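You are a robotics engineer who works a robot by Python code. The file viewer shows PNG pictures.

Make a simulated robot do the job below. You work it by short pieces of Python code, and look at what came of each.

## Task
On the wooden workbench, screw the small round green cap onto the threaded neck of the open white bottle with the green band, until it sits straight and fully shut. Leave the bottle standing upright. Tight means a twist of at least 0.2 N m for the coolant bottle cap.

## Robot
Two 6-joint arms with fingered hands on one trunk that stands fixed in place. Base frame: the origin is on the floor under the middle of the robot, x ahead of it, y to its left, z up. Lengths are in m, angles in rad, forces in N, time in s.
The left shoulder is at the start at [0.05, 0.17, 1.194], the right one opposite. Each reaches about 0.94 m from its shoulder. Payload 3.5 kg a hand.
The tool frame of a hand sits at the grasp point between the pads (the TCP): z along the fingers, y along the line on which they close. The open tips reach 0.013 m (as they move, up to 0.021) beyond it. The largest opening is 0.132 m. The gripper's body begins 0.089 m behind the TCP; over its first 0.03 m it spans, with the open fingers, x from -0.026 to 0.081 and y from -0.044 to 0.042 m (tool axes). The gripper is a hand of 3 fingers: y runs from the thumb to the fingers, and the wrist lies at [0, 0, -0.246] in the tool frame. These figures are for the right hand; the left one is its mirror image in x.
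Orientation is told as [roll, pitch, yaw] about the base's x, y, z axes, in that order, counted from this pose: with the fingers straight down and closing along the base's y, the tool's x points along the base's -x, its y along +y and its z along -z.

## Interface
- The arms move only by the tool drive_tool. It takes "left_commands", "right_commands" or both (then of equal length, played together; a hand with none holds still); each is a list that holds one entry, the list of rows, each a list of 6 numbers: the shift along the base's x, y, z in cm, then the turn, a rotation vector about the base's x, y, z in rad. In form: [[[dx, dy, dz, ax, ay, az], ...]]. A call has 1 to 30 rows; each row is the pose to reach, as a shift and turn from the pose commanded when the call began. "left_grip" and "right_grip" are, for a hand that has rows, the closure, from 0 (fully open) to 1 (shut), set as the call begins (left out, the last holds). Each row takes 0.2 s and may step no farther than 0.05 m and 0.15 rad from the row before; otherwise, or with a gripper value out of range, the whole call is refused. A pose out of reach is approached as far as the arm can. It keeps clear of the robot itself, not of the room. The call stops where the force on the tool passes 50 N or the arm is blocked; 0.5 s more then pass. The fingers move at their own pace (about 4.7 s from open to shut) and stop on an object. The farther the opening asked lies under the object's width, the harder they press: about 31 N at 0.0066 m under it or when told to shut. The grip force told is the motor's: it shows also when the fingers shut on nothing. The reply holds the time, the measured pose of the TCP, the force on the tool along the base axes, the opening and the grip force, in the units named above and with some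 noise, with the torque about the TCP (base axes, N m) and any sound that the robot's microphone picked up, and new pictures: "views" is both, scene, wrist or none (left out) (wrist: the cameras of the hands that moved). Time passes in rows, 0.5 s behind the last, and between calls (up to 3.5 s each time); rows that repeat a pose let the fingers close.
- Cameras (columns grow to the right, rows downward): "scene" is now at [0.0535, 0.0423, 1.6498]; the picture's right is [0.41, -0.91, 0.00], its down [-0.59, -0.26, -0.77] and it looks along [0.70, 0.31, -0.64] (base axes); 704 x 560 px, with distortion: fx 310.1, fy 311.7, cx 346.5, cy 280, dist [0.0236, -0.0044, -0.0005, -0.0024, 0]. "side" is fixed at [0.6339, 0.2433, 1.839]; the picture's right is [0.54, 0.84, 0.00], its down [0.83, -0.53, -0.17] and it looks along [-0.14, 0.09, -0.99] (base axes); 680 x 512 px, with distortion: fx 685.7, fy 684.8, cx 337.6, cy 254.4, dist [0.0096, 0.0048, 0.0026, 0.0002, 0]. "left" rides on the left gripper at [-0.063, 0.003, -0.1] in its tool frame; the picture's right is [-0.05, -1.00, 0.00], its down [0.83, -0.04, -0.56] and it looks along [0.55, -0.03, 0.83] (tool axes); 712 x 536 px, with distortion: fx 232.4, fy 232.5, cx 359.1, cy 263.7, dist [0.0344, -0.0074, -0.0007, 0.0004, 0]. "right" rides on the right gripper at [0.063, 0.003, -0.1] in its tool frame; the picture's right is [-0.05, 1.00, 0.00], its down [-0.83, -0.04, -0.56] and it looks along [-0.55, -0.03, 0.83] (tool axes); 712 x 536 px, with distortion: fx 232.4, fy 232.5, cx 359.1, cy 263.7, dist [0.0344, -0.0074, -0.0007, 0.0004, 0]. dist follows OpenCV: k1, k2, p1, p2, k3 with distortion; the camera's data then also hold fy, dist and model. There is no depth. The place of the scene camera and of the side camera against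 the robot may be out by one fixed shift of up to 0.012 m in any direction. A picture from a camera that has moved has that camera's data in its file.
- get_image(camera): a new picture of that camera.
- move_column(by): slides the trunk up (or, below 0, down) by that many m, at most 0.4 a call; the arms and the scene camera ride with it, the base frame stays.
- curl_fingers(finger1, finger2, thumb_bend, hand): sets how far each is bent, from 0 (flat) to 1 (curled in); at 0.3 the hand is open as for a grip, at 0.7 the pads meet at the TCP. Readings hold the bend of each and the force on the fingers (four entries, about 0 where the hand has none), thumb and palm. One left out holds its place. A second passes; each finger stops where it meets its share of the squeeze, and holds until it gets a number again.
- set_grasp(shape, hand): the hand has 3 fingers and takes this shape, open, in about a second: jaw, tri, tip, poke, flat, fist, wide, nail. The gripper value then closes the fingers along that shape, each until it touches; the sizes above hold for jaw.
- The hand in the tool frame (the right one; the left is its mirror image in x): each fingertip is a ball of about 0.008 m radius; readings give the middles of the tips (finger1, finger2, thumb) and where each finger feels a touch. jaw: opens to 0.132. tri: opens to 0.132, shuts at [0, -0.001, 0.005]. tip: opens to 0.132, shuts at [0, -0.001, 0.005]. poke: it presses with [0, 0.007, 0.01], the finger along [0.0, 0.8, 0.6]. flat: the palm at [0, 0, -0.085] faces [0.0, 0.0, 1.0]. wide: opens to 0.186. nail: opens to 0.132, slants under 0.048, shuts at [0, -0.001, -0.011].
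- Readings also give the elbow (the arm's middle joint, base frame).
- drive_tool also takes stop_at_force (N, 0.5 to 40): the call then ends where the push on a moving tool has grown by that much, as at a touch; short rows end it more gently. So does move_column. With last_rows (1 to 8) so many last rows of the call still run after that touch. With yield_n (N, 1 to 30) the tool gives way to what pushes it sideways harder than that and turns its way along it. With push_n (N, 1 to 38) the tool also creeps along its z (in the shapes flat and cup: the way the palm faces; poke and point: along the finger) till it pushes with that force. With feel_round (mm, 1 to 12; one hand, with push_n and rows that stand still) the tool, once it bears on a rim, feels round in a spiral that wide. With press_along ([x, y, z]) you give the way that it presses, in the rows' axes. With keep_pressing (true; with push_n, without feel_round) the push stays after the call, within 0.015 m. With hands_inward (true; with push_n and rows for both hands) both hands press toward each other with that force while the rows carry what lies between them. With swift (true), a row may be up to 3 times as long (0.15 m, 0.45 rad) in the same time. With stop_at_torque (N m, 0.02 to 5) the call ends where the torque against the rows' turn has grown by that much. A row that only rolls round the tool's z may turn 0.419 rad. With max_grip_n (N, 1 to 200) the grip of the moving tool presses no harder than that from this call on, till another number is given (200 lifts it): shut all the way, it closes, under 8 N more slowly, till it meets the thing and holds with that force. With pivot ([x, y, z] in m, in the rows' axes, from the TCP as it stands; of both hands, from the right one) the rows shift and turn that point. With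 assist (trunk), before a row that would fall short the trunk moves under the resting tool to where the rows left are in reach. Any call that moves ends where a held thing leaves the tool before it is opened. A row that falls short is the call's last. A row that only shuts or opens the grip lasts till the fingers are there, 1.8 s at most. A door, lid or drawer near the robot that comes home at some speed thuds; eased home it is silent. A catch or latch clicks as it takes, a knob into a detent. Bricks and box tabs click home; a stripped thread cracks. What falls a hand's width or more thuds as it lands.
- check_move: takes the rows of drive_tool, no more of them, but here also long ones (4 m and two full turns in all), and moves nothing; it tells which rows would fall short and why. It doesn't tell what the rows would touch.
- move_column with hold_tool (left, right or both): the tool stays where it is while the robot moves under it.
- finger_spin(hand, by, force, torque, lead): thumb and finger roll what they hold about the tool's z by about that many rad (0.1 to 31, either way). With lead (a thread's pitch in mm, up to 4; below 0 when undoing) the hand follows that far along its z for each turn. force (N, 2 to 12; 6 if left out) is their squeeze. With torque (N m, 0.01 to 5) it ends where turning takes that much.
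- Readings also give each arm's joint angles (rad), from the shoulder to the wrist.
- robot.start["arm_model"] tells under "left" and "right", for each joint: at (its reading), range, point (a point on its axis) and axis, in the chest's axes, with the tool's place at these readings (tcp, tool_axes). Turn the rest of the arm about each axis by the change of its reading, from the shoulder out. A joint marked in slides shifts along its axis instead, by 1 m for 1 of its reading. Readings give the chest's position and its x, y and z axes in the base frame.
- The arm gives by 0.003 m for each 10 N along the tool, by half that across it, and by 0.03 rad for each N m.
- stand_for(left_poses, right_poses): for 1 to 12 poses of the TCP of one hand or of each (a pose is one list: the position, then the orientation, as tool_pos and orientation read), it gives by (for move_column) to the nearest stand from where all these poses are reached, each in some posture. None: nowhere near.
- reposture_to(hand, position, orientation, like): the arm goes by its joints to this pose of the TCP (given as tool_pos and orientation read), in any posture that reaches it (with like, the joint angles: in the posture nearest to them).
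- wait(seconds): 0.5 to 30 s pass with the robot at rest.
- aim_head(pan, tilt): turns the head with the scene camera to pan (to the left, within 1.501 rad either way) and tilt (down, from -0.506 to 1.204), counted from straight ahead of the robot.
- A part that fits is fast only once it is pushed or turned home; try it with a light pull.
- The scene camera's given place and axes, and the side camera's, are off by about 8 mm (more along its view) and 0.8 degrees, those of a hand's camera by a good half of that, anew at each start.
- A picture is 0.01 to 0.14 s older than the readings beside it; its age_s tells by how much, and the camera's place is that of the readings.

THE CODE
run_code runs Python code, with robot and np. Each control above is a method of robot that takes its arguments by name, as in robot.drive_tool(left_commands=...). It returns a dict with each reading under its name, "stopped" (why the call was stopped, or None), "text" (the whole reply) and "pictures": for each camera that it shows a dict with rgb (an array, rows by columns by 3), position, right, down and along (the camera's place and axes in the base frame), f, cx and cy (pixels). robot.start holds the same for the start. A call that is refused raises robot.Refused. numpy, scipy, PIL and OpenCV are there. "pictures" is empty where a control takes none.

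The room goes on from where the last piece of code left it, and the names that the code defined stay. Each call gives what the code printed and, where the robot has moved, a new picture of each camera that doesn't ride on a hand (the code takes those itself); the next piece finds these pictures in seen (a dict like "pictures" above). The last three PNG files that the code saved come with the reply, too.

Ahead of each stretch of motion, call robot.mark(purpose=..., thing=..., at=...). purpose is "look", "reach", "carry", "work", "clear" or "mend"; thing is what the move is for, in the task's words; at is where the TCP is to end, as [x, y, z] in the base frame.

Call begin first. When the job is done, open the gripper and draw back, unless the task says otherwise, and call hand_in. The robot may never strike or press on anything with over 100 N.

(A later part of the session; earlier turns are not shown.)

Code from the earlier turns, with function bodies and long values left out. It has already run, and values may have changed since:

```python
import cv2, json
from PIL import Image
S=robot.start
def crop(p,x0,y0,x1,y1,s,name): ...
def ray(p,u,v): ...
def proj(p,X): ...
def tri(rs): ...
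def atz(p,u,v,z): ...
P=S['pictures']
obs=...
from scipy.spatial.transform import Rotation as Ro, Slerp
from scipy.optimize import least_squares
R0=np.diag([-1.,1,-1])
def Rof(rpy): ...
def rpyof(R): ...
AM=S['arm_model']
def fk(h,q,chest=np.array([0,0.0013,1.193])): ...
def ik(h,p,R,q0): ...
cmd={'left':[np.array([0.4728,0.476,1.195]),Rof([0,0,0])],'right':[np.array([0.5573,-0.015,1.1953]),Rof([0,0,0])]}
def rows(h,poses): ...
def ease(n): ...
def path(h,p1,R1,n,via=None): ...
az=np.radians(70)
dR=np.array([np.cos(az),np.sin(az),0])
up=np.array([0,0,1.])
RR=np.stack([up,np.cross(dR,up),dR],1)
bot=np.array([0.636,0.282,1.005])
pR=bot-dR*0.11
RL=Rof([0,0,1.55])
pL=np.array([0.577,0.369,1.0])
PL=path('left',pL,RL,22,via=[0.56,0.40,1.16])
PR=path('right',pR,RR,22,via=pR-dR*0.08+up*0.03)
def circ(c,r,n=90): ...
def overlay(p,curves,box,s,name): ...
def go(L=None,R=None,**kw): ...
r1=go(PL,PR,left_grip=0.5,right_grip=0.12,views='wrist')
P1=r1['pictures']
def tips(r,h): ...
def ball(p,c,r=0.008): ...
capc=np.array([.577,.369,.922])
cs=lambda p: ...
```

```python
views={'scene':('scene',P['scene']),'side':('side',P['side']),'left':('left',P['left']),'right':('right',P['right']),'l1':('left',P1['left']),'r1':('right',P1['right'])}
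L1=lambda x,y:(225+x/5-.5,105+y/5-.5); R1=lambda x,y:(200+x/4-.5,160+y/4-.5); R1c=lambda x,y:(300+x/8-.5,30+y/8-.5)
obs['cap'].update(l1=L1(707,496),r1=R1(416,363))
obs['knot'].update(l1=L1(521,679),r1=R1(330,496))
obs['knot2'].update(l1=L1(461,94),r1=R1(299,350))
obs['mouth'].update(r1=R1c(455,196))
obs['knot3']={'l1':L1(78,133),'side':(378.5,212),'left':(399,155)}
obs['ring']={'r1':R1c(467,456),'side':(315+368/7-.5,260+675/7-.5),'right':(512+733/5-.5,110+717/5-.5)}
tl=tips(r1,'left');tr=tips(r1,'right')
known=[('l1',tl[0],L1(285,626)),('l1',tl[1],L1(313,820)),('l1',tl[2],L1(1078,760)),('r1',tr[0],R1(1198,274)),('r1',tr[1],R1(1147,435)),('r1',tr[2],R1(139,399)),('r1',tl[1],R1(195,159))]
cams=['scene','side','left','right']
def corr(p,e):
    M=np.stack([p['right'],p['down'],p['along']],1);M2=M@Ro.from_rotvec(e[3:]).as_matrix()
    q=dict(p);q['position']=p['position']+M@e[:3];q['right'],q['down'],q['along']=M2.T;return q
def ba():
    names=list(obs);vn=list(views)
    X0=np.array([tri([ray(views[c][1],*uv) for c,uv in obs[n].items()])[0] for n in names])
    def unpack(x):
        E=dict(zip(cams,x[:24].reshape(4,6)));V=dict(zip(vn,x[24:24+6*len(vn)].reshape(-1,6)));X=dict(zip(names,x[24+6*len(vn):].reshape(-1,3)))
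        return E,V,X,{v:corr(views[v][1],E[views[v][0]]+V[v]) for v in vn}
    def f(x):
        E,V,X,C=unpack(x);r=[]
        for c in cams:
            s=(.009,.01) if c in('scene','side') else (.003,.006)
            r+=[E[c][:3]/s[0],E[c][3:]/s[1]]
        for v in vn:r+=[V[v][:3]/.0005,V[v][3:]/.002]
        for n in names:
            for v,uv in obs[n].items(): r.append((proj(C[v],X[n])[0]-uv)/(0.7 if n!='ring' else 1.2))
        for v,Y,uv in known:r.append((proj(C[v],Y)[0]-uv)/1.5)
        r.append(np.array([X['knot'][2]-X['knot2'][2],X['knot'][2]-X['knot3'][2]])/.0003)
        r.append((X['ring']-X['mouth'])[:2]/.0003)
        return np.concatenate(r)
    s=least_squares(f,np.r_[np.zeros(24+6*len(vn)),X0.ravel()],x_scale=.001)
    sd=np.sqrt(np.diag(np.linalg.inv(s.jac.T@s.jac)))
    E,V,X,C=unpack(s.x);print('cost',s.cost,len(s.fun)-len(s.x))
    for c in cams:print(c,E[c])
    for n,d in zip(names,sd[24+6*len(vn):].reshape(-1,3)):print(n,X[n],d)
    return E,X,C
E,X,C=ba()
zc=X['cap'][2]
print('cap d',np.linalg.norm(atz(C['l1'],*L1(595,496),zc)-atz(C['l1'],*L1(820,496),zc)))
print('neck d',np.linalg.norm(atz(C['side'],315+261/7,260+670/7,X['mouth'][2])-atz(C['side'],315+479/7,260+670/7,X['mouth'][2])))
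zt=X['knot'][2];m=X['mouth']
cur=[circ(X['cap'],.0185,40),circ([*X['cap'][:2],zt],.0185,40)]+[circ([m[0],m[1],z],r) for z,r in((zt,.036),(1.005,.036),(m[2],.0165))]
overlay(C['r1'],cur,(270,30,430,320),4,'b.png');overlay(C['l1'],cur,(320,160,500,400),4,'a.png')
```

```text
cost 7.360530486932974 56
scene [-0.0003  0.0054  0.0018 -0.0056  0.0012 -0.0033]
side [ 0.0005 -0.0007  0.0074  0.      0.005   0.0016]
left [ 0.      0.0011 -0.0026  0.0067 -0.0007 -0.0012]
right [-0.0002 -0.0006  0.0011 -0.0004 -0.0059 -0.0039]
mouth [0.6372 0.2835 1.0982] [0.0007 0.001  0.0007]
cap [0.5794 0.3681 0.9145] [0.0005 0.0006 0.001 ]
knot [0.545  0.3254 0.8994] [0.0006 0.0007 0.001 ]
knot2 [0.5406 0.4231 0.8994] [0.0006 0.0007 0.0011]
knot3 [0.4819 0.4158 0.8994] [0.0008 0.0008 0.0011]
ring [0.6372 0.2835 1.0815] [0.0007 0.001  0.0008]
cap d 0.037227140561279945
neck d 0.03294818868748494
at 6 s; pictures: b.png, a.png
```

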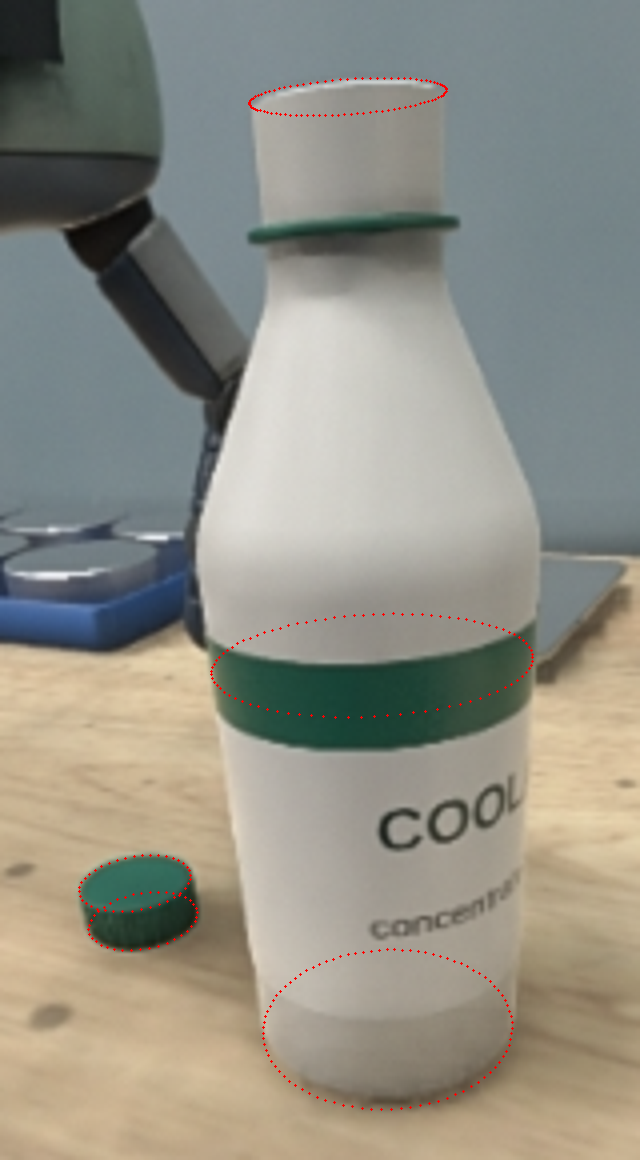

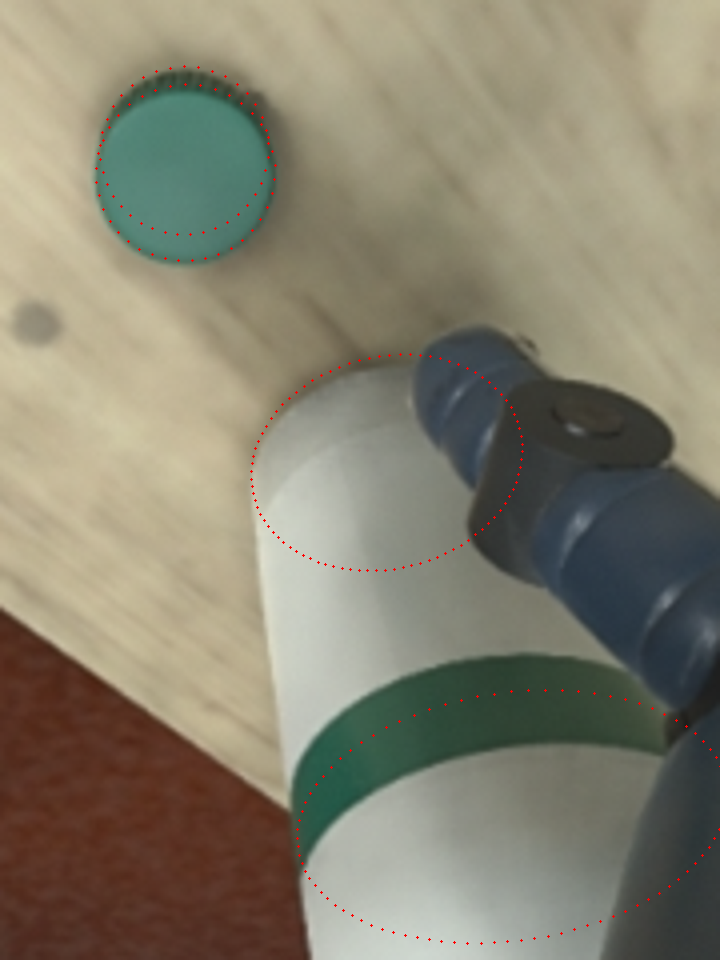

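```python
cmd['left']=[np.array([0.5763,0.3683,1.0]),Rof([0.0055,-0.0053,1.547])]
pg=np.array([0.5804,0.3681,0.9147])
robot.mark(purpose='reach',thing='small round green cap',at=pg.tolist())
r2=go(path('left',pg,RL,8),left_grip=0.6,views='wrist')
pc=corr(r2['pictures']['left'],E['left'])
overlay(pc,[circ(X['cap'],.0185,40)],(260,180,460,340),5,'a.png')
ok=(not r2['stopped']) and abs(r2['left_force'][2])<4 and np.linalg.norm(np.array(r2['left_tool_pos'])-pg)<0.002
if ok:
    r3=go([tuple(cmd['left'])],left_grip=1.0,max_grip_n=25,views='wrist')
    overlay(corr(r3['pictures']['left'],E['left']),[circ(X['cap'],.0185,40)],(260,180,460,340),5,'b.png')
    g=robot.get_image(camera='right');crop(g['pictures']['right'],250,200,370,290,8,'c.png')
```

```text
t: 8.1
left_tool_pos: [0.5793, 0.3687, 0.9148]
left_orientation: [-0.001, 0.001, 1.55]
left_force: [-0.3, -0.2, -0.3]
left_moment: [0.03, -0.01, 0.0]
left_gripper_width: 0.0525
left_finger_force: 0.1
left_shape: jaw
left_bend: [0.54, 0.54, 0.54]
left_finger forces: [0.1, 0.1, 0.0, 0.0, 0.0, 0.0]
left_fingertips: [[-0.0127, 0.0347, 0.0046], [0.0121, 0.0345, 0.0044], [-0.0005, -0.0365, 0.0038]]
left_joint angles: [0.358, 1.515, 0.0, 0.147, 0.0, -1.515, 2.766]
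left_elbow: [0.4856, 0.3332, 1.1685]
right_tool_pos: [0.5982, 0.1789, 1.0073]
right_orientation: [0.028, 1.565, -1.889]
right_force: [-0.3, 0.0, 0.3]
right_moment: [0.02, -0.02, 0.02]
right_gripper_width: 0.1149
right_finger_force: 0.0
right_shape: jaw
right_bend: [0.35, 0.35, 0.35]
right_finger forces: [0.0, 0.0, 0.0, 0.0, 0.0, 0.0]
right_fingertips: [[0.0119, 0.0666, 0.0046], [-0.0121, 0.0659, 0.005], [-0.0003, -0.0672, 0.0043]]
right_joint angles: [-0.244, 1.203, 0.0, 0.094, 1.805, -1.021, -0.433]
right_elbow: [0.4212, -0.0764, 1.0475]
left joints allow a turn about the tool's z of: [5.76, -0.175]
trunk travel left (down, up): [-0.679, 0.031]
chest position: [-0.0, 0.0012, 1.193]
chest axes: [[1.0, 0.0, -0.0001], [0.0, 1.0, -0.0004], [0.0001, 0.0004, 1.0]]
head pan, tilt: [0.417, 0.7]
t: 9.7
left_tool_pos: [0.5792, 0.3687, 0.9147]
left_orientation: [-0.001, 0.001, 1.552]
left_force: [-0.5, -0.5, -0.1]
left_mean force: [0.15, -0.15, 0.07]
left_moment: [-0.02, -0.01, 0.02]
left_gripper_width: 0.0294
left_finger_force: 24.6
left_shape: jaw
left_bend: [0.61, 0.61, 0.62]
left_finger forces: [12.2, 13.1, 0.0, 0.0, 24.6, 0.0]
left_fingertips: [[-0.0123, 0.0234, 0.0052], [0.0123, 0.0235, 0.0048], [0.0002, -0.0203, 0.003]]
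left_touch: [[-0.0094, 0.019, 0.0052], [0.0098, 0.0191, 0.0048], [-0.0003, -0.0156, 0.003]]
left_joint angles: [0.358, 1.515, 0.0, 0.147, 0.0, -1.515, 2.766]
left_elbow: [0.4856, 0.3332, 1.1685]
right_tool_pos: [0.5982, 0.1789, 1.0073]
right_orientation: [0.035, 1.566, -1.885]
right_force: [0.1, -0.9, 0.1]
right_mean force: [-0.13, -0.04, 0.03]
right_moment: [0.0, 0.02, 0.0]
right_gripper_width: 0.1149
right_finger_force: 0.0
right_shape: jaw
right_bend: [0.35, 0.35, 0.35]
right_finger forces: [0.0, 0.0, 0.0, 0.0, 0.0, 0.1]
right_fingertips: [[0.0119, 0.0666, 0.0046], [-0.0121, 0.0659, 0.005], [-0.0003, -0.0672, 0.0043]]
right_joint angles: [-0.244, 1.203, 0.0, 0.094, 1.805, -1.021, -0.435]
right_elbow: [0.4212, -0.0764, 1.0475]
left joints allow a turn about the tool's z of: [5.76, -0.175]
trunk travel left (down, up): [-0.679, 0.031]
chest position: [-0.0, 0.0012, 1.193]
chest axes: [[1.0, 0.0, -0.0001], [0.0, 1.0, -0.0004], [0.0001, 0.0004, 1.0]]
head pan, tilt: [0.417, 0.7]
at 10 s; pictures: scene, side, a.png, b.png, c.png
```

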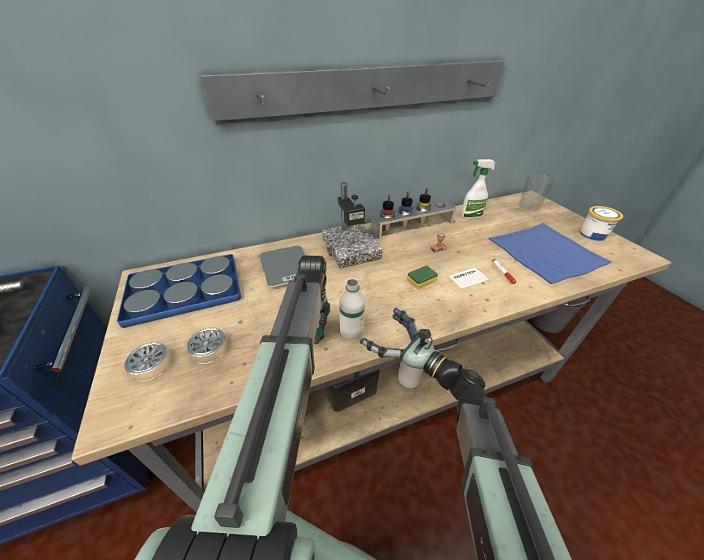

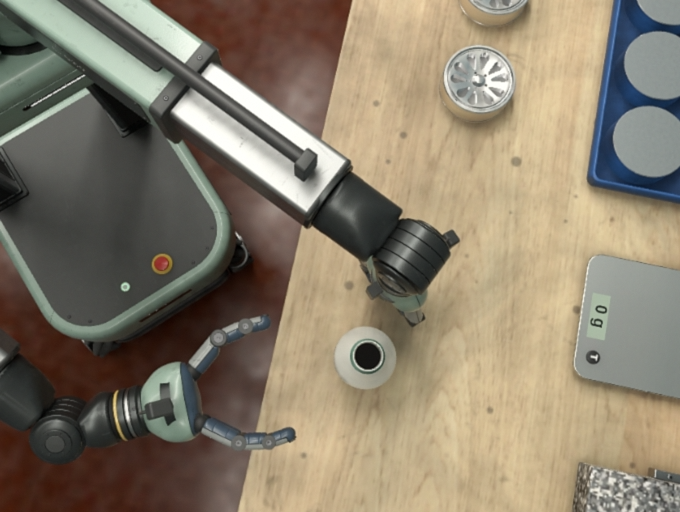

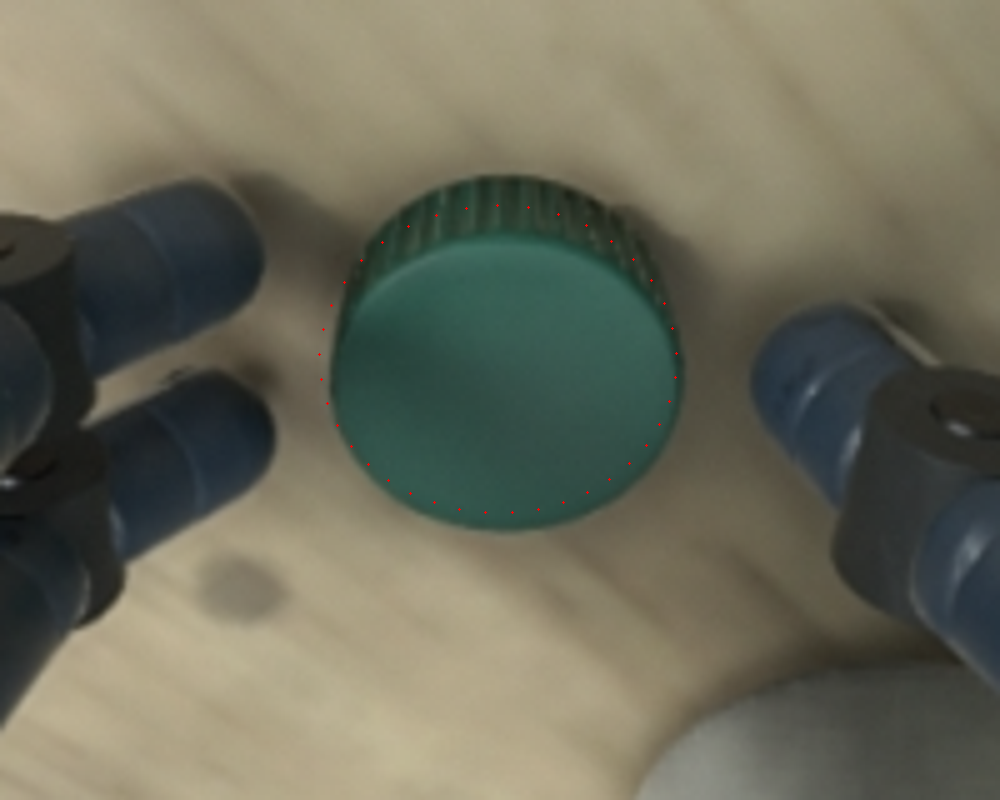

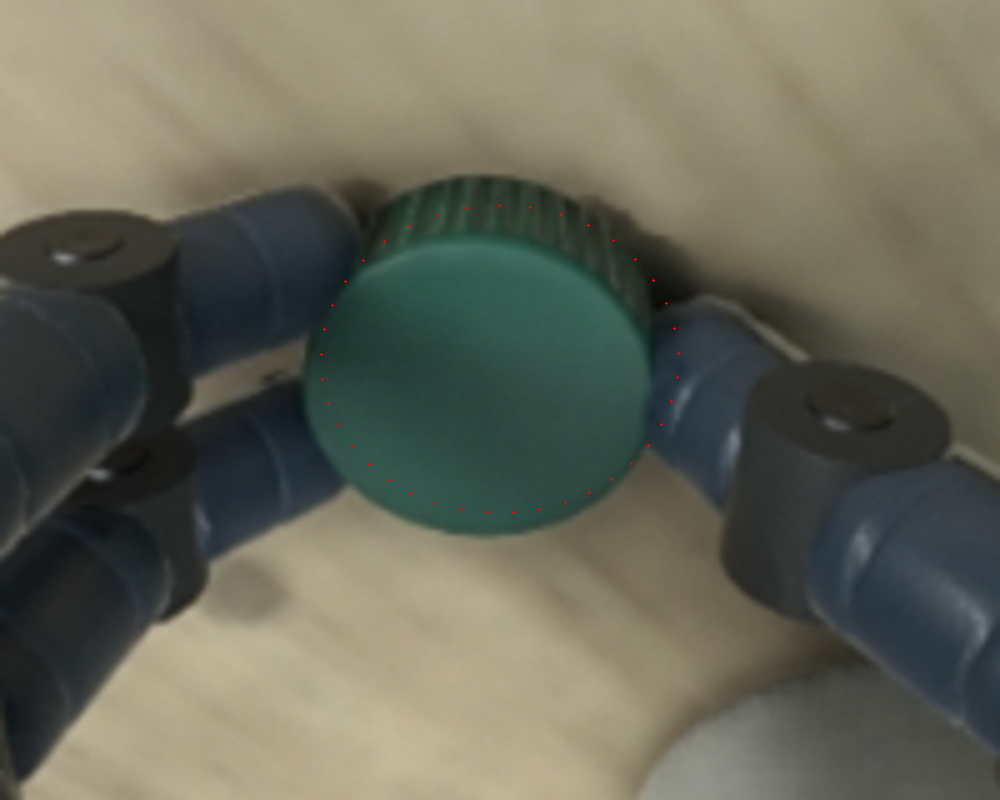

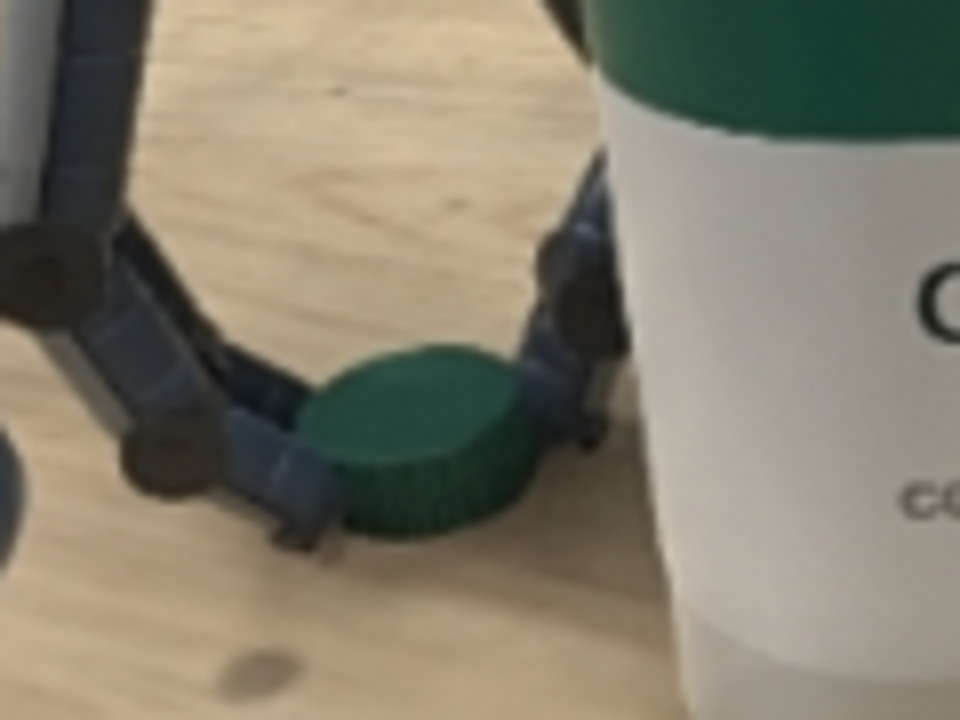

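```python
a=P1['right']['rgb'][232:280,278:330];b=g['pictures']['right']['rgb'][232:280,278:330]
Image.fromarray(np.hstack([a,b])).resize((104*12,48*12),Image.BICUBIC).save('a.png')
```

```text
at 10 s; pictures: a.png
```

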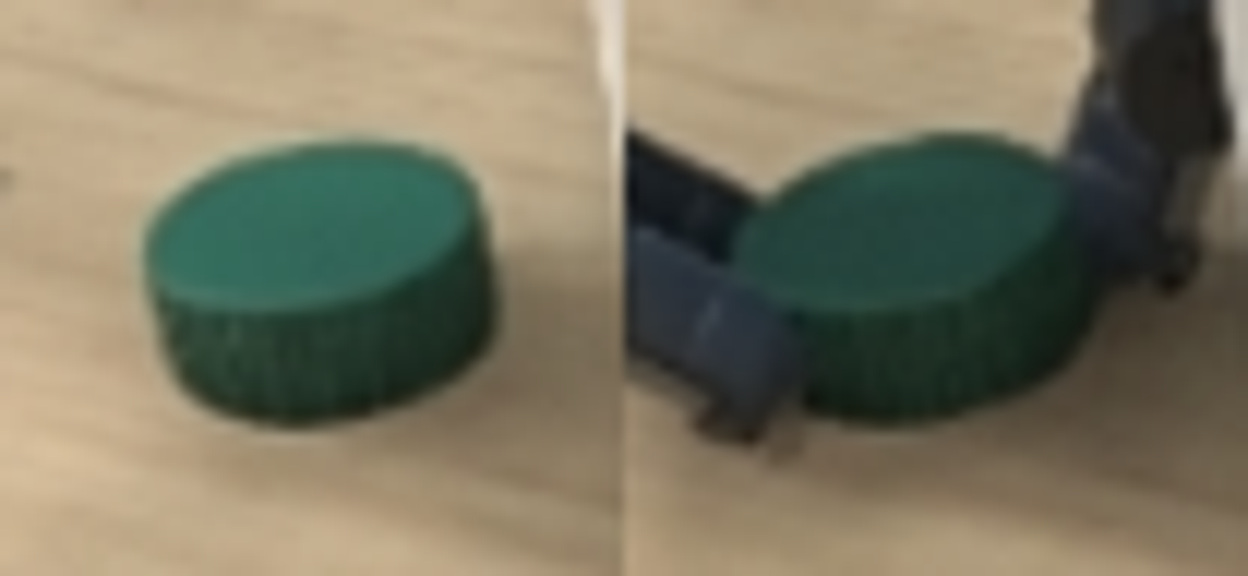

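```python
def bez(h,pts,R1,n):
    p0,Q0=cmd[h];rv=Ro.from_matrix(R1@Q0.T).as_rotvec();a,b,c=map(np.array,pts)
    return [((1-s)**3*p0+3*s*(1-s)**2*a+3*s*s*(1-s)*b+s**3*c,Ro.from_rotvec(rv*s).as_matrix()@Q0) for s in ease(n)]
ph=np.array([0.6407,0.2833,1.1205])
PP=bez('left',[[0.572,0.380,1.16],[0.63,0.30,1.19],ph],Rof([0,0,1.52]),20)
pp=np.array([p for p,_ in PP]);print(np.c_[np.linalg.norm(pp[:,:2]-m[:2],axis=1),pp[:,2]].T, np.linalg.norm(np.diff(pp,axis=0),axis=1).max())
robot.mark(purpose='carry',thing='small round green cap',at=ph.tolist())
r4=go(PP,views='wrist')
g4=robot.get_image(camera='right')
crop(g4['pictures']['right'],290,0,430,110,8,'b.png')
overlay(corr(r4['pictures']['left'],E['left']),[circ(m,.0165,40),circ(X['ring'],.0187,40)],(260,160,460,340),5,'a.png')
```

```text
[[0.1027 0.1033 0.1032 0.102  0.0993 0.095  0.089  0.0814 0.0726 0.0628 0.0526 0.0424 0.0328 0.024  0.0165 0.0104 0.0059 0.0033 0.0029 0.0035]
 [0.9307 0.952  0.977  1.004  1.0315 1.0581 1.0826 1.1041 1.1219 1.1356 1.1453 1.151  1.153  1.152  1.1485 1.1432 1.1371 1.1307 1.125  1.1205]] 0.02762337459589569
t: 14.0
left_tool_pos: [0.6415, 0.2826, 1.1217]
left_orientation: [-0.004, -0.002, 1.527]
left_force: [-0.3, -0.2, 0.3]
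left_moment: [0.0, -0.01, 0.04]
left_gripper_width: 0.0292
left_finger_force: 25.0
left_shape: jaw
left_bend: [0.61, 0.61, 0.62]
left_finger forces: [11.5, 13.4, 0.0, 0.0, 24.2, 0.1]
left_fingertips: [[-0.0123, 0.0234, 0.0052], [0.0123, 0.0228, 0.0052], [0.0005, -0.0212, 0.0045]]
left_touch: [[-0.0095, 0.0179, 0.0052], [0.0102, 0.019, 0.0043], [-0.0003, -0.0161, 0.0046]]
left_joint angles: [0.187, 1.854, 0.0, 0.206, -0.002, -1.852, 2.909]
left_elbow: [0.5446, 0.2619, 1.3401]
right_tool_pos: [0.5983, 0.1788, 1.0072]
right_orientation: [-0.007, 1.566, -1.924]
right_force: [0.3, 0.5, 0.0]
right_moment: [0.01, 0.04, 0.0]
right_gripper_width: 0.1149
right_finger_force: 0.1
right_shape: jaw
right_bend: [0.35, 0.35, 0.35]
right_finger forces: [0.0, 0.0, 0.1, 0.1, 0.1, 0.0]
right_fingertips: [[0.0119, 0.0666, 0.0046], [-0.0121, 0.0659, 0.005], [-0.0003, -0.0672, 0.0043]]
right_joint angles: [-0.244, 1.203, 0.0, 0.094, 1.805, -1.021, -0.433]
right_elbow: [0.4212, -0.0764, 1.0475]
left joints allow a turn about the tool's z of: [5.76, 0.0]
trunk travel left (down, up): [-0.679, 0.031]
chest position: [0.0001, 0.0011, 1.193]
chest axes: [[1.0, 0.0, -0.0003], [0.0, 1.0, -0.0003], [0.0003, 0.0003, 1.0]]
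head pan, tilt: [0.417, 0.7]
at 14 s; pictures: scene, side, b.png, a.png
```

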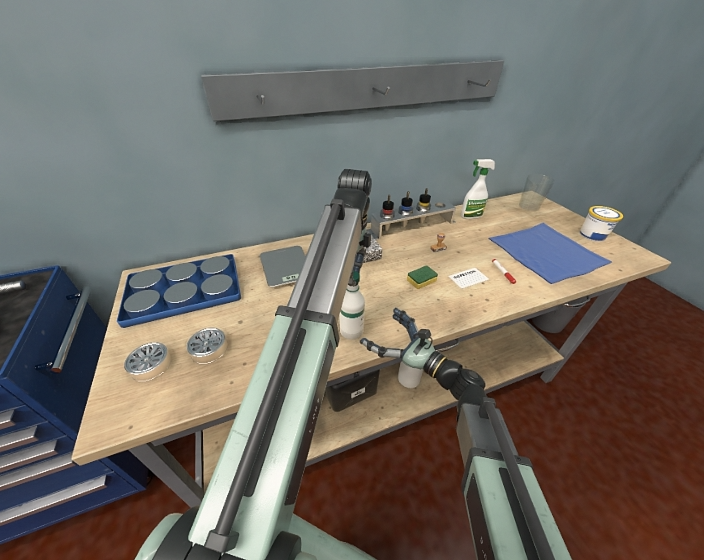

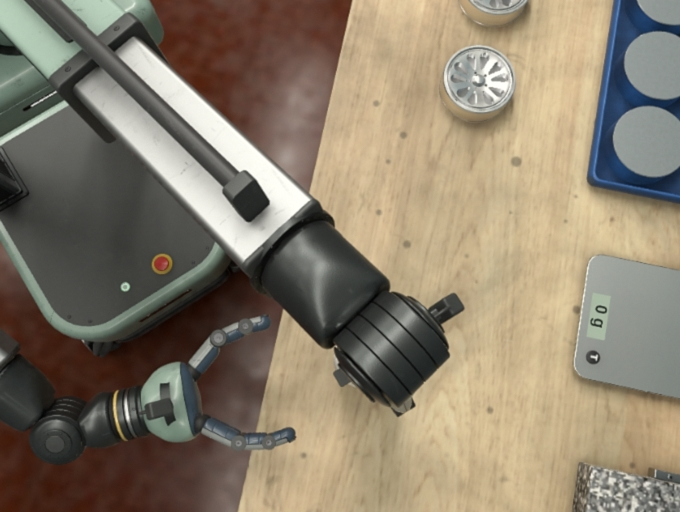

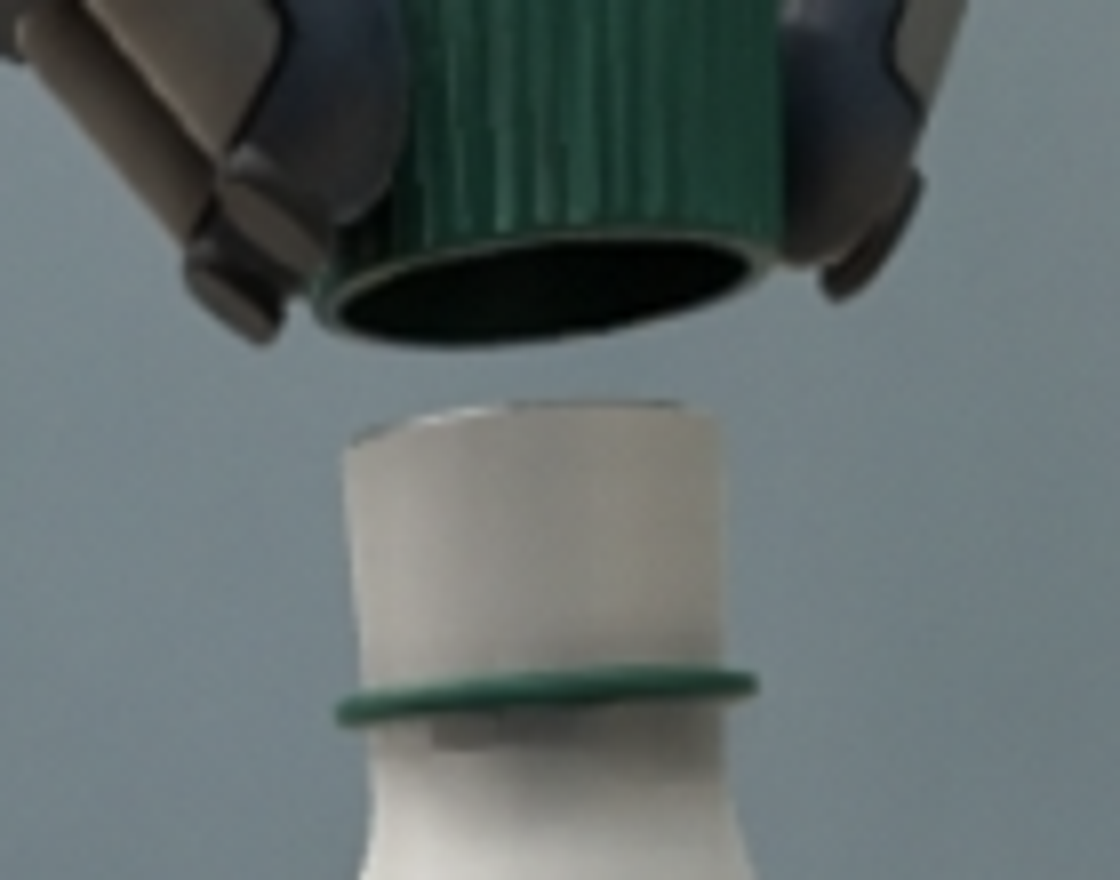

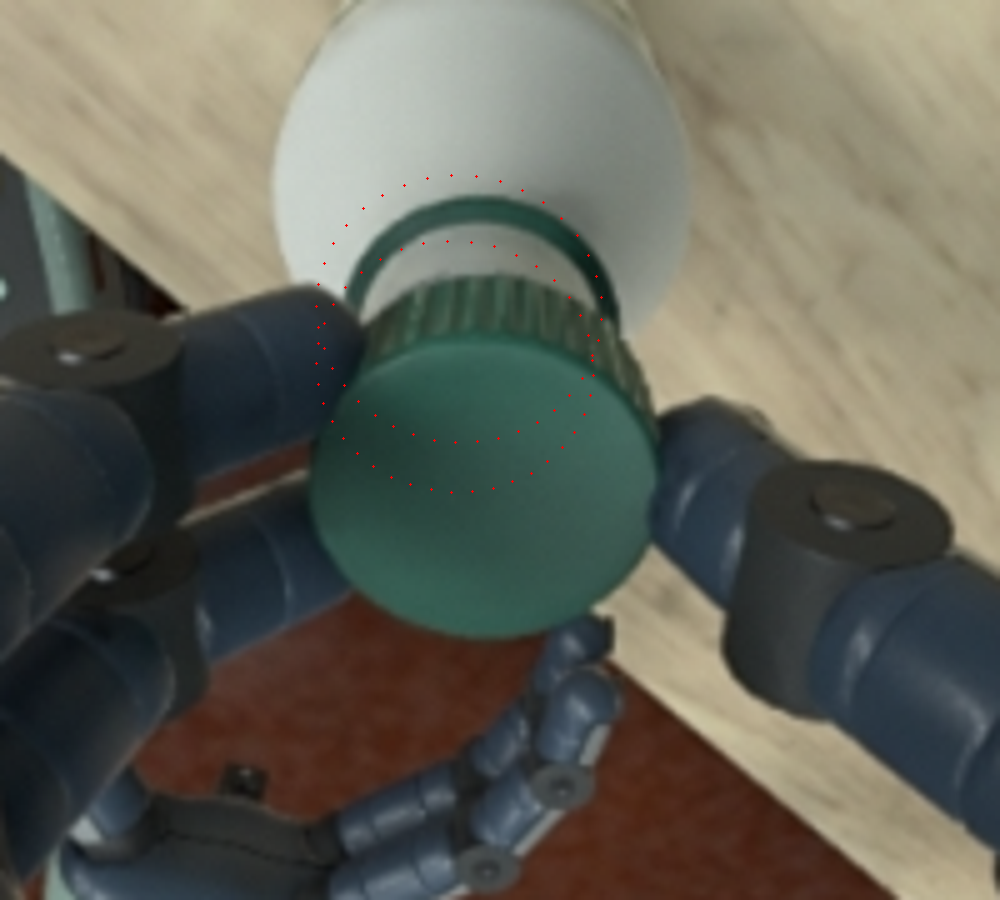

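```python
views.update(l2=('left',r2['pictures']['left']),l4=('left',r4['pictures']['left']),r4=('right',g4['pictures']['right']))
def cv(pts,x0,y0,s): return np.array(pts,float)/s+[x0-.5,y0-.5]
def circ3(c,r,tx=0,ty=0,n=360):
    t=np.linspace(0,2*np.pi,n);return np.array(c)+(r*np.stack([np.cos(t),np.sin(t),0*t],1))@Ro.from_rotvec([tx,ty,0]).as_matrix().T
def cres(p,c,r,pts,tx=0,ty=0):
    uv=proj(p,circ3(c,r,tx,ty));out=[]
    for q in pts:
        i=np.argmin(np.linalg.norm((uv[:-1]+uv[1:])/2-q,axis=1));t=uv[i+1]-uv[i];t/=np.linalg.norm(t);d=q-uv[i];out.append(t[0]*d[1]-t[1]*d[0])
    return np.array(out)
pobs={k:dict(v) for k,v in obs.items()};del pobs['cap']['l1'];pobs['knot']['l2']=tuple(cv([242,590],260,180,5))
pobs['ring']['r4']=tuple(cv([547,699],290,0,8))
names=list(pobs);vn=list(views);nv=len(vn)
def unpack(x):
    E=dict(zip(cams,x[:24].reshape(4,6)));V=dict(zip(vn,x[24:24+6*nv].reshape(-1,6)));XX=dict(zip(names,x[24+6*nv:-8].reshape(-1,3)))
    return E,V,XX,{v:corr(views[v][1],E[views[v][0]]+V[v]) for v in vn},x[-8:]
T4=np.array(r4['left_tool_pos'])+Rof(r4['left_orientation'])@np.array([0.0001,0.0027,0])
def f(x):
    E,V,XX,C,k=unpack(x);r=[];rc,rn,rr=k[:3];ct=k[3:6];tx,ty=k[6:];hc=XX['cap'][2]-XX['knot'][2]
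    cb=ct-Ro.from_rotvec([tx,ty,0]).as_matrix()[:,2]*hc
    for c in cams:
        s=(.009,.01) if c in('scene','side') else (.003,.006)
        r+=[E[c][:3]/s[0],E[c][3:]/s[1]]
    for v in vn:r+=[V[v][:3]/.0007,V[v][3:]/.002]
    r+=[(V['r4']-V['r1'])/np.array([.0002]*3+[.001]*3)]
    for n in names:
        for v,uv in pobs[n].items(): r.append((proj(C[v],XX[n])[0]-uv)/0.7)
    for v,Y,uv in known:r.append((proj(C[v],Y)[0]-uv)/1.5)
    r.append(np.array([XX['knot'][2]-XX['knot2'][2],XX['knot'][2]-XX['knot3'][2]])/.0003);r.append((XX['ring']-XX['mouth'])[:2]/.0001)
    r.append((ct-T4)[:2]/.0006)
    w=.5
    r.append(cres(C['l1'],XX['cap'],rc,cv([(595,496),(820,496),(707,606),(707,386)],225,105,5))/w)
    r.append(cres(C['l2'],XX['cap'],rc,cv([(331,380),(685,375),(508,532),(508,234)],260,180,5))/w)
    r.append(cres(C['l2'],XX['cap']-[0,0,hc],rc,cv([(508,175)],260,180,5))/w)
    r.append(cres(C['l4'],ct,rc,cv([(310,485),(662,480),(487,638),(487,335)],260,160,5),tx,ty)/w)
    r.append(cres(C['l4'],cb,rc,cv([(490,274),(420,291),(570,294)],260,160,5),tx,ty)/w)
    r.append(cres(C['l4'],XX['ring'],rr,cv([(346,296),(400,222),(485,196),(565,220),(618,310)],260,160,5))/w)
    r.append(cres(C['r4'],cb,rc,cv([(313,312),(779,258),(450,349),(600,334),(700,308),(600,229),(450,250)],290,0,8),tx,ty)/w)
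    r.append(cres(C['r4'],XX['mouth'],rn,cv([(344,455),(430,418),(510,405),(620,401),(700,408),(727,425)],290,0,8))/w)
    r.append(cres(C['side'],XX['mouth'],rn,cv([(261,670),(479,670)],315,260,7))/w)
    r.append(cres(C['side'],XX['ring'],rr,cv([(245,675),(492,675)],315,260,7))/w)
    u=proj(C['r4'],circ3(XX['ring'],rr))[:,0];r.append(np.array([np.ptp(u)-(760-335)/8])/w)
    return np.concatenate(r)
x0=np.r_[np.concatenate([E[c] for c in cams]),np.zeros(6*nv),np.concatenate([X[n] for n in names]),.0186,.0163,.019,T4,0,0]
s=least_squares(f,x0,x_scale=.001,diff_step=None);E2,V2,X2,C2,k=unpack(s.x);cov=np.linalg.inv(s.jac.T@s.jac)
print(s.cost,len(s.fun)-len(s.x));print(E2);print(X2);print(k,np.sqrt(np.diag(cov))[-8:]);print({v:V2[v] for v in('l2','l4','r4')},T4)
hc=X2['cap'][2]-X2['knot'][2];cb=k[3:6]-Ro.from_rotvec([*k[6:],0]).as_matrix()[:,2]*hc;print('cap bottom - mouth',cb-X2['mouth'],hc)
cur=[circ3(k[3:6],k[0],*k[6:],n=50),circ3(cb,k[0],*k[6:],n=50),circ3(X2['ring'],k[2],n=50),circ3(X2['mouth'],k[1],n=50)]
overlay(C2['l4'],cur,(300,180,420,300),8,'a.png');overlay(C2['r4'],cur,(290,0,430,110),8,'b.png')
```

```text
19.14161030276517 97
{'scene': array([ 0.0002,  0.0055,  0.0021, -0.0052,  0.0014, -0.002 ]), 'side': array([0.0002, 0.0029, 0.0093, 0.0035, 0.0054, 0.0046]), 'left': array([-0.0012, -0.0003, -0.0043,  0.0027,  0.001 ,  0.001 ]), 'right': array([ 0.    , -0.0007,  0.0015,  0.0011, -0.0064, -0.0006])}
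{'mouth': array([0.6378, 0.2829, 1.098 ]), 'cap': array([0.5797, 0.3673, 0.9153]), 'knot': array([0.5453, 0.3253, 0.9   ]), 'knot2': array([0.541, 0.423, 0.9  ]), 'knot3': array([0.4823, 0.4158, 0.9   ]), 'ring': array([0.6378, 0.2829, 1.0813])}
[ 0.0186  0.0161  0.0187  0.6387  0.2827  1.1219 -0.0036 -0.0315] [0.0001 0.0002 0.0001 0.0004 0.0005 0.0007 0.0075 0.0105]
{'l2': array([ 0.0002, -0.0004, -0.0002,  0.0003,  0.0002, -0.    ]), 'l4': array([-0.0011, -0.0004, -0.0006,  0.0007, -0.0013, -0.0001]), 'r4': array([ 0.0002, -0.    , -0.0001, -0.0001,  0.0003,  0.0002])} [0.6388 0.2826 1.1217]
cap bottom - mouth [ 0.0014 -0.0003  0.0087] 0.01525854106119151
at 14 s; pictures: a.png, b.png
```

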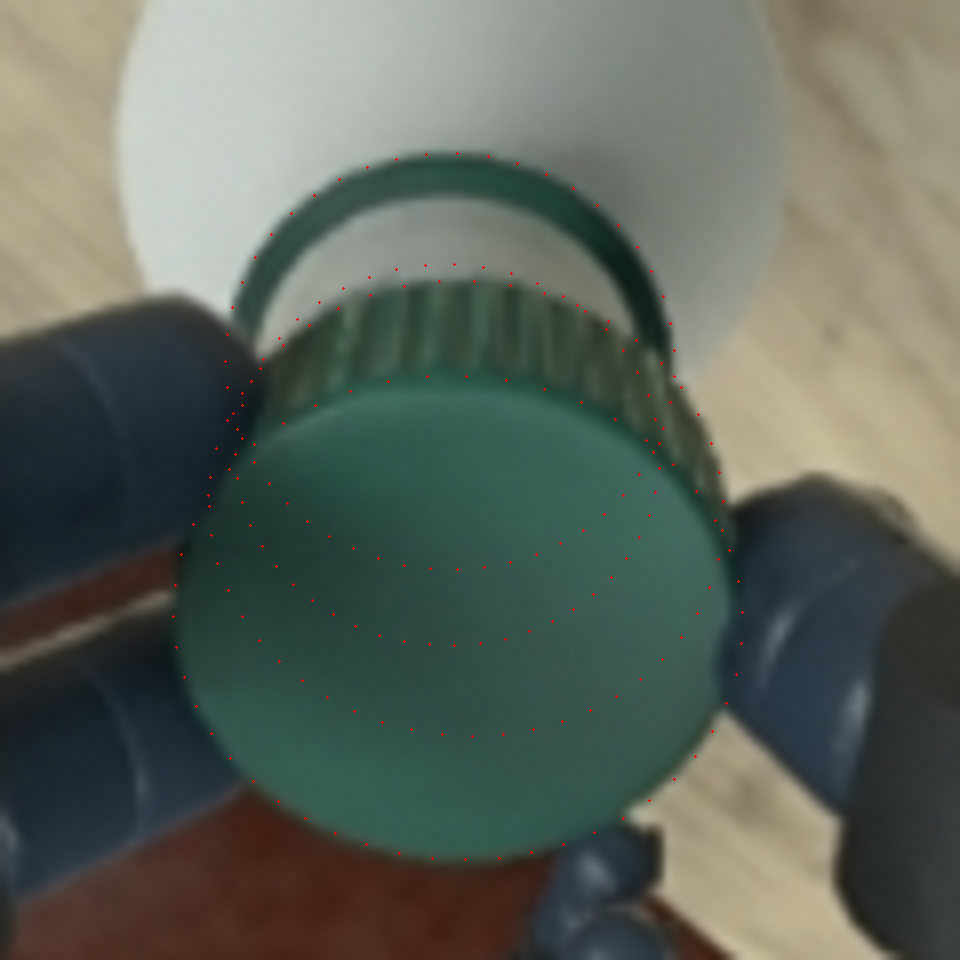

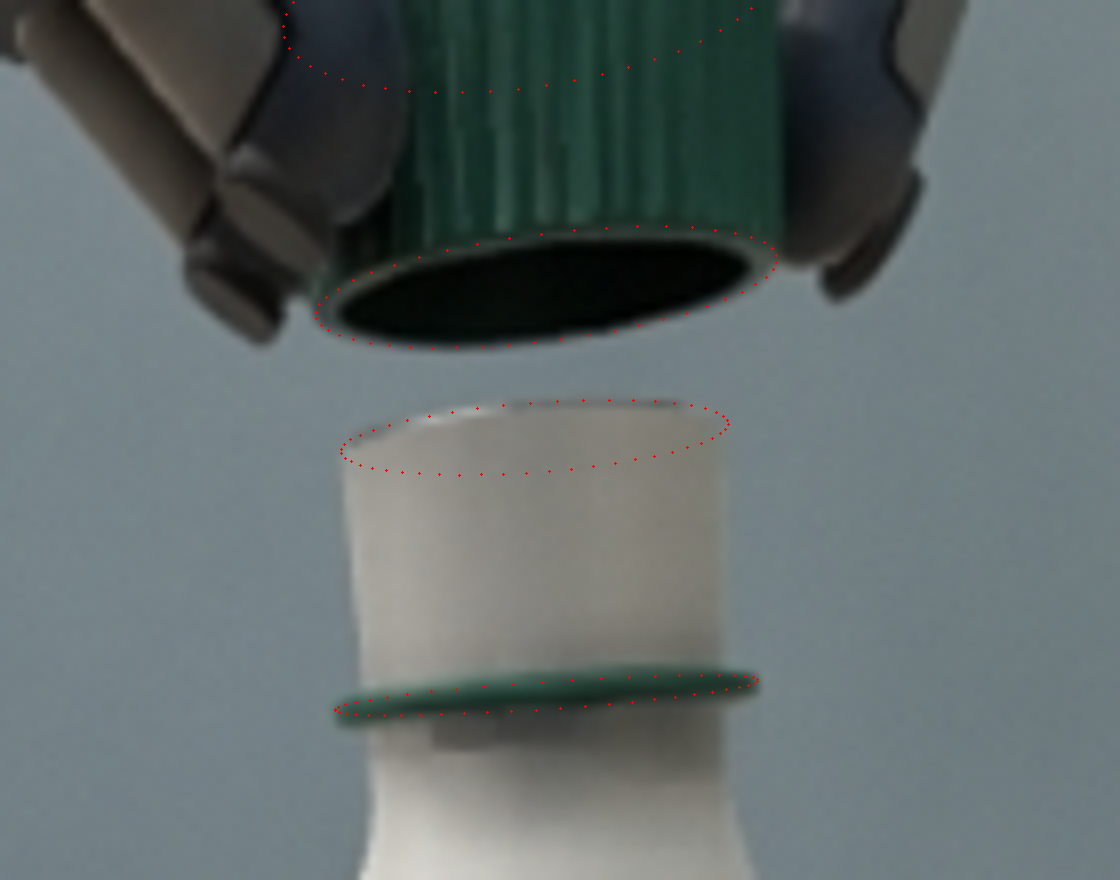

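```python
m=X2['mouth'];pb=np.array([m[0],m[1],0.998])-dR*0.003
robot.mark(purpose='reach',thing='open white bottle with the green band',at=pb.tolist())
r5=go(R=path('right',pb,RR,9),right_grip=0.27)
print(Rof(r5['right_orientation']).T@(np.r_[m[:2],1.0]-r5['right_tool_pos']))
if not r5['stopped']:
    r6=go(R=[tuple(cmd['right'])],right_grip=1.0,max_grip_n=18,views='wrist')
    g6=robot.get_image(camera='left')
    Image.fromarray(r6['pictures']['right']['rgb']).save('b.png')
    q=dict(C2['l4']);q['rgb']=g6['pictures']['left']['rgb'];overlay(q,cur,(300,180,420,300),8,'a.png')
```

```text
t: 16.3
left_tool_pos: [0.6411, 0.283, 1.1218]
left_orientation: [-0.004, -0.002, 1.527]
left_force: [0.6, 0.3, 0.1]
left_moment: [0.01, 0.0, 0.01]
left_gripper_width: 0.0292
left_finger_force: 25.2
left_shape: jaw
left_bend: [0.61, 0.61, 0.62]
left_finger forces: [11.6, 13.3, 0.0, 0.0, 24.1, 0.0]
left_fingertips: [[-0.0123, 0.0234, 0.0052], [0.0123, 0.0228, 0.0052], [0.0005, -0.0212, 0.0045]]
left_touch: [[-0.009, 0.018, 0.0052], [0.0097, 0.0189, 0.0038], [0.0001, -0.0163, 0.0037]]
left_joint angles: [0.188, 1.854, 0.0, 0.206, -0.002, -1.852, 2.909]
left_elbow: [0.5446, 0.2619, 1.3401]
right_tool_pos: [0.6376, 0.2814, 0.9988]
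right_orientation: [-0.012, 1.566, -1.932]
right_force: [0.2, 0.1, 0.6]
right_moment: [0.01, -0.06, -0.01]
right_gripper_width: 0.0963
right_finger_force: 0.0
right_shape: jaw
right_bend: [0.41, 0.41, 0.4]
right_finger forces: [0.1, 0.0, 0.0, 0.0, 0.0, 0.0]
right_fingertips: [[0.012, 0.0555, 0.0051], [-0.0129, 0.0561, 0.0053], [-0.0002, -0.0571, 0.0041]]
right_joint angles: [-0.41, 1.234, 0.0, 0.162, 1.869, -0.864, -0.447]
right_elbow: [0.4668, 0.0125, 1.0319]
right joints allow a turn about the tool's z of: [3.316, -2.443]
trunk travel left (down, up): [-0.679, 0.031]
chest position: [0.0001, 0.0012, 1.193]
chest axes: [[1.0, 0.0, -0.0003], [0.0, 1.0, -0.0005], [0.0003, 0.0005, 1.0]]
head pan, tilt: [0.417, 0.7]
[ 0.0012 -0.0003  0.0015]
t: 18.2
left_tool_pos: [0.6411, 0.283, 1.1218]
left_orientation: [-0.004, -0.002, 1.527]
left_force: [0.0, 0.0, -0.3]
left_mean force: [-0.02, 0.15, -0.06]
left_moment: [0.02, 0.01, 0.0]
left_gripper_width: 0.0292
left_finger_force: 25.1
left_shape: jaw
left_bend: [0.61, 0.61, 0.62]
left_finger forces: [11.6, 13.4, 0.0, 0.0, 24.2, 0.0]
left_fingertips: [[-0.0123, 0.0234, 0.0052], [0.0123, 0.0228, 0.0052], [0.0005, -0.0212, 0.0045]]
left_touch: [[-0.0091, 0.0182, 0.0046], [0.0101, 0.019, 0.0048], [-0.0001, -0.0161, 0.0045]]
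left_joint angles: [0.188, 1.854, 0.0, 0.206, -0.002, -1.852, 2.909]
left_elbow: [0.5446, 0.2619, 1.3401]
right_tool_pos: [0.6375, 0.2814, 0.999]
right_orientation: [0.021, 1.565, -1.899]
right_force: [0.0, 0.2, 0.5]
right_mean force: [-0.03, 0.01, 0.08]
right_moment: [-0.02, 0.03, 0.03]
right_gripper_width: 0.0644
right_finger_force: 18.2
right_shape: jaw
right_bend: [0.52, 0.52, 0.49]
right_finger forces: [8.2, 8.2, 0.0, 0.0, 16.6, 0.1]
right_fingertips: [[0.012, 0.0381, 0.0051], [-0.0124, 0.0378, 0.0059], [-0.0007, -0.0428, 0.0037]]
right_touch: [[0.0121, 0.0331, 0.0033], [-0.0119, 0.0333, 0.0057], [0.0, -0.037, 0.0056]]
right_joint angles: [-0.41, 1.234, 0.0, 0.162, 1.869, -0.864, -0.447]
right_elbow: [0.4674, 0.0091, 1.0341]
right joints allow a turn about the tool's z of: [3.316, -2.443]
trunk travel left (down, up): [-0.679, 0.031]
chest position: [0.0001, 0.0012, 1.193]
chest axes: [[1.0, 0.0, -0.0002], [0.0, 1.0, -0.0005], [0.0002, 0.0005, 1.0]]
head pan, tilt: [0.417, 0.7]
at 18 s; pictures: scene, side, b.png, a.png
```

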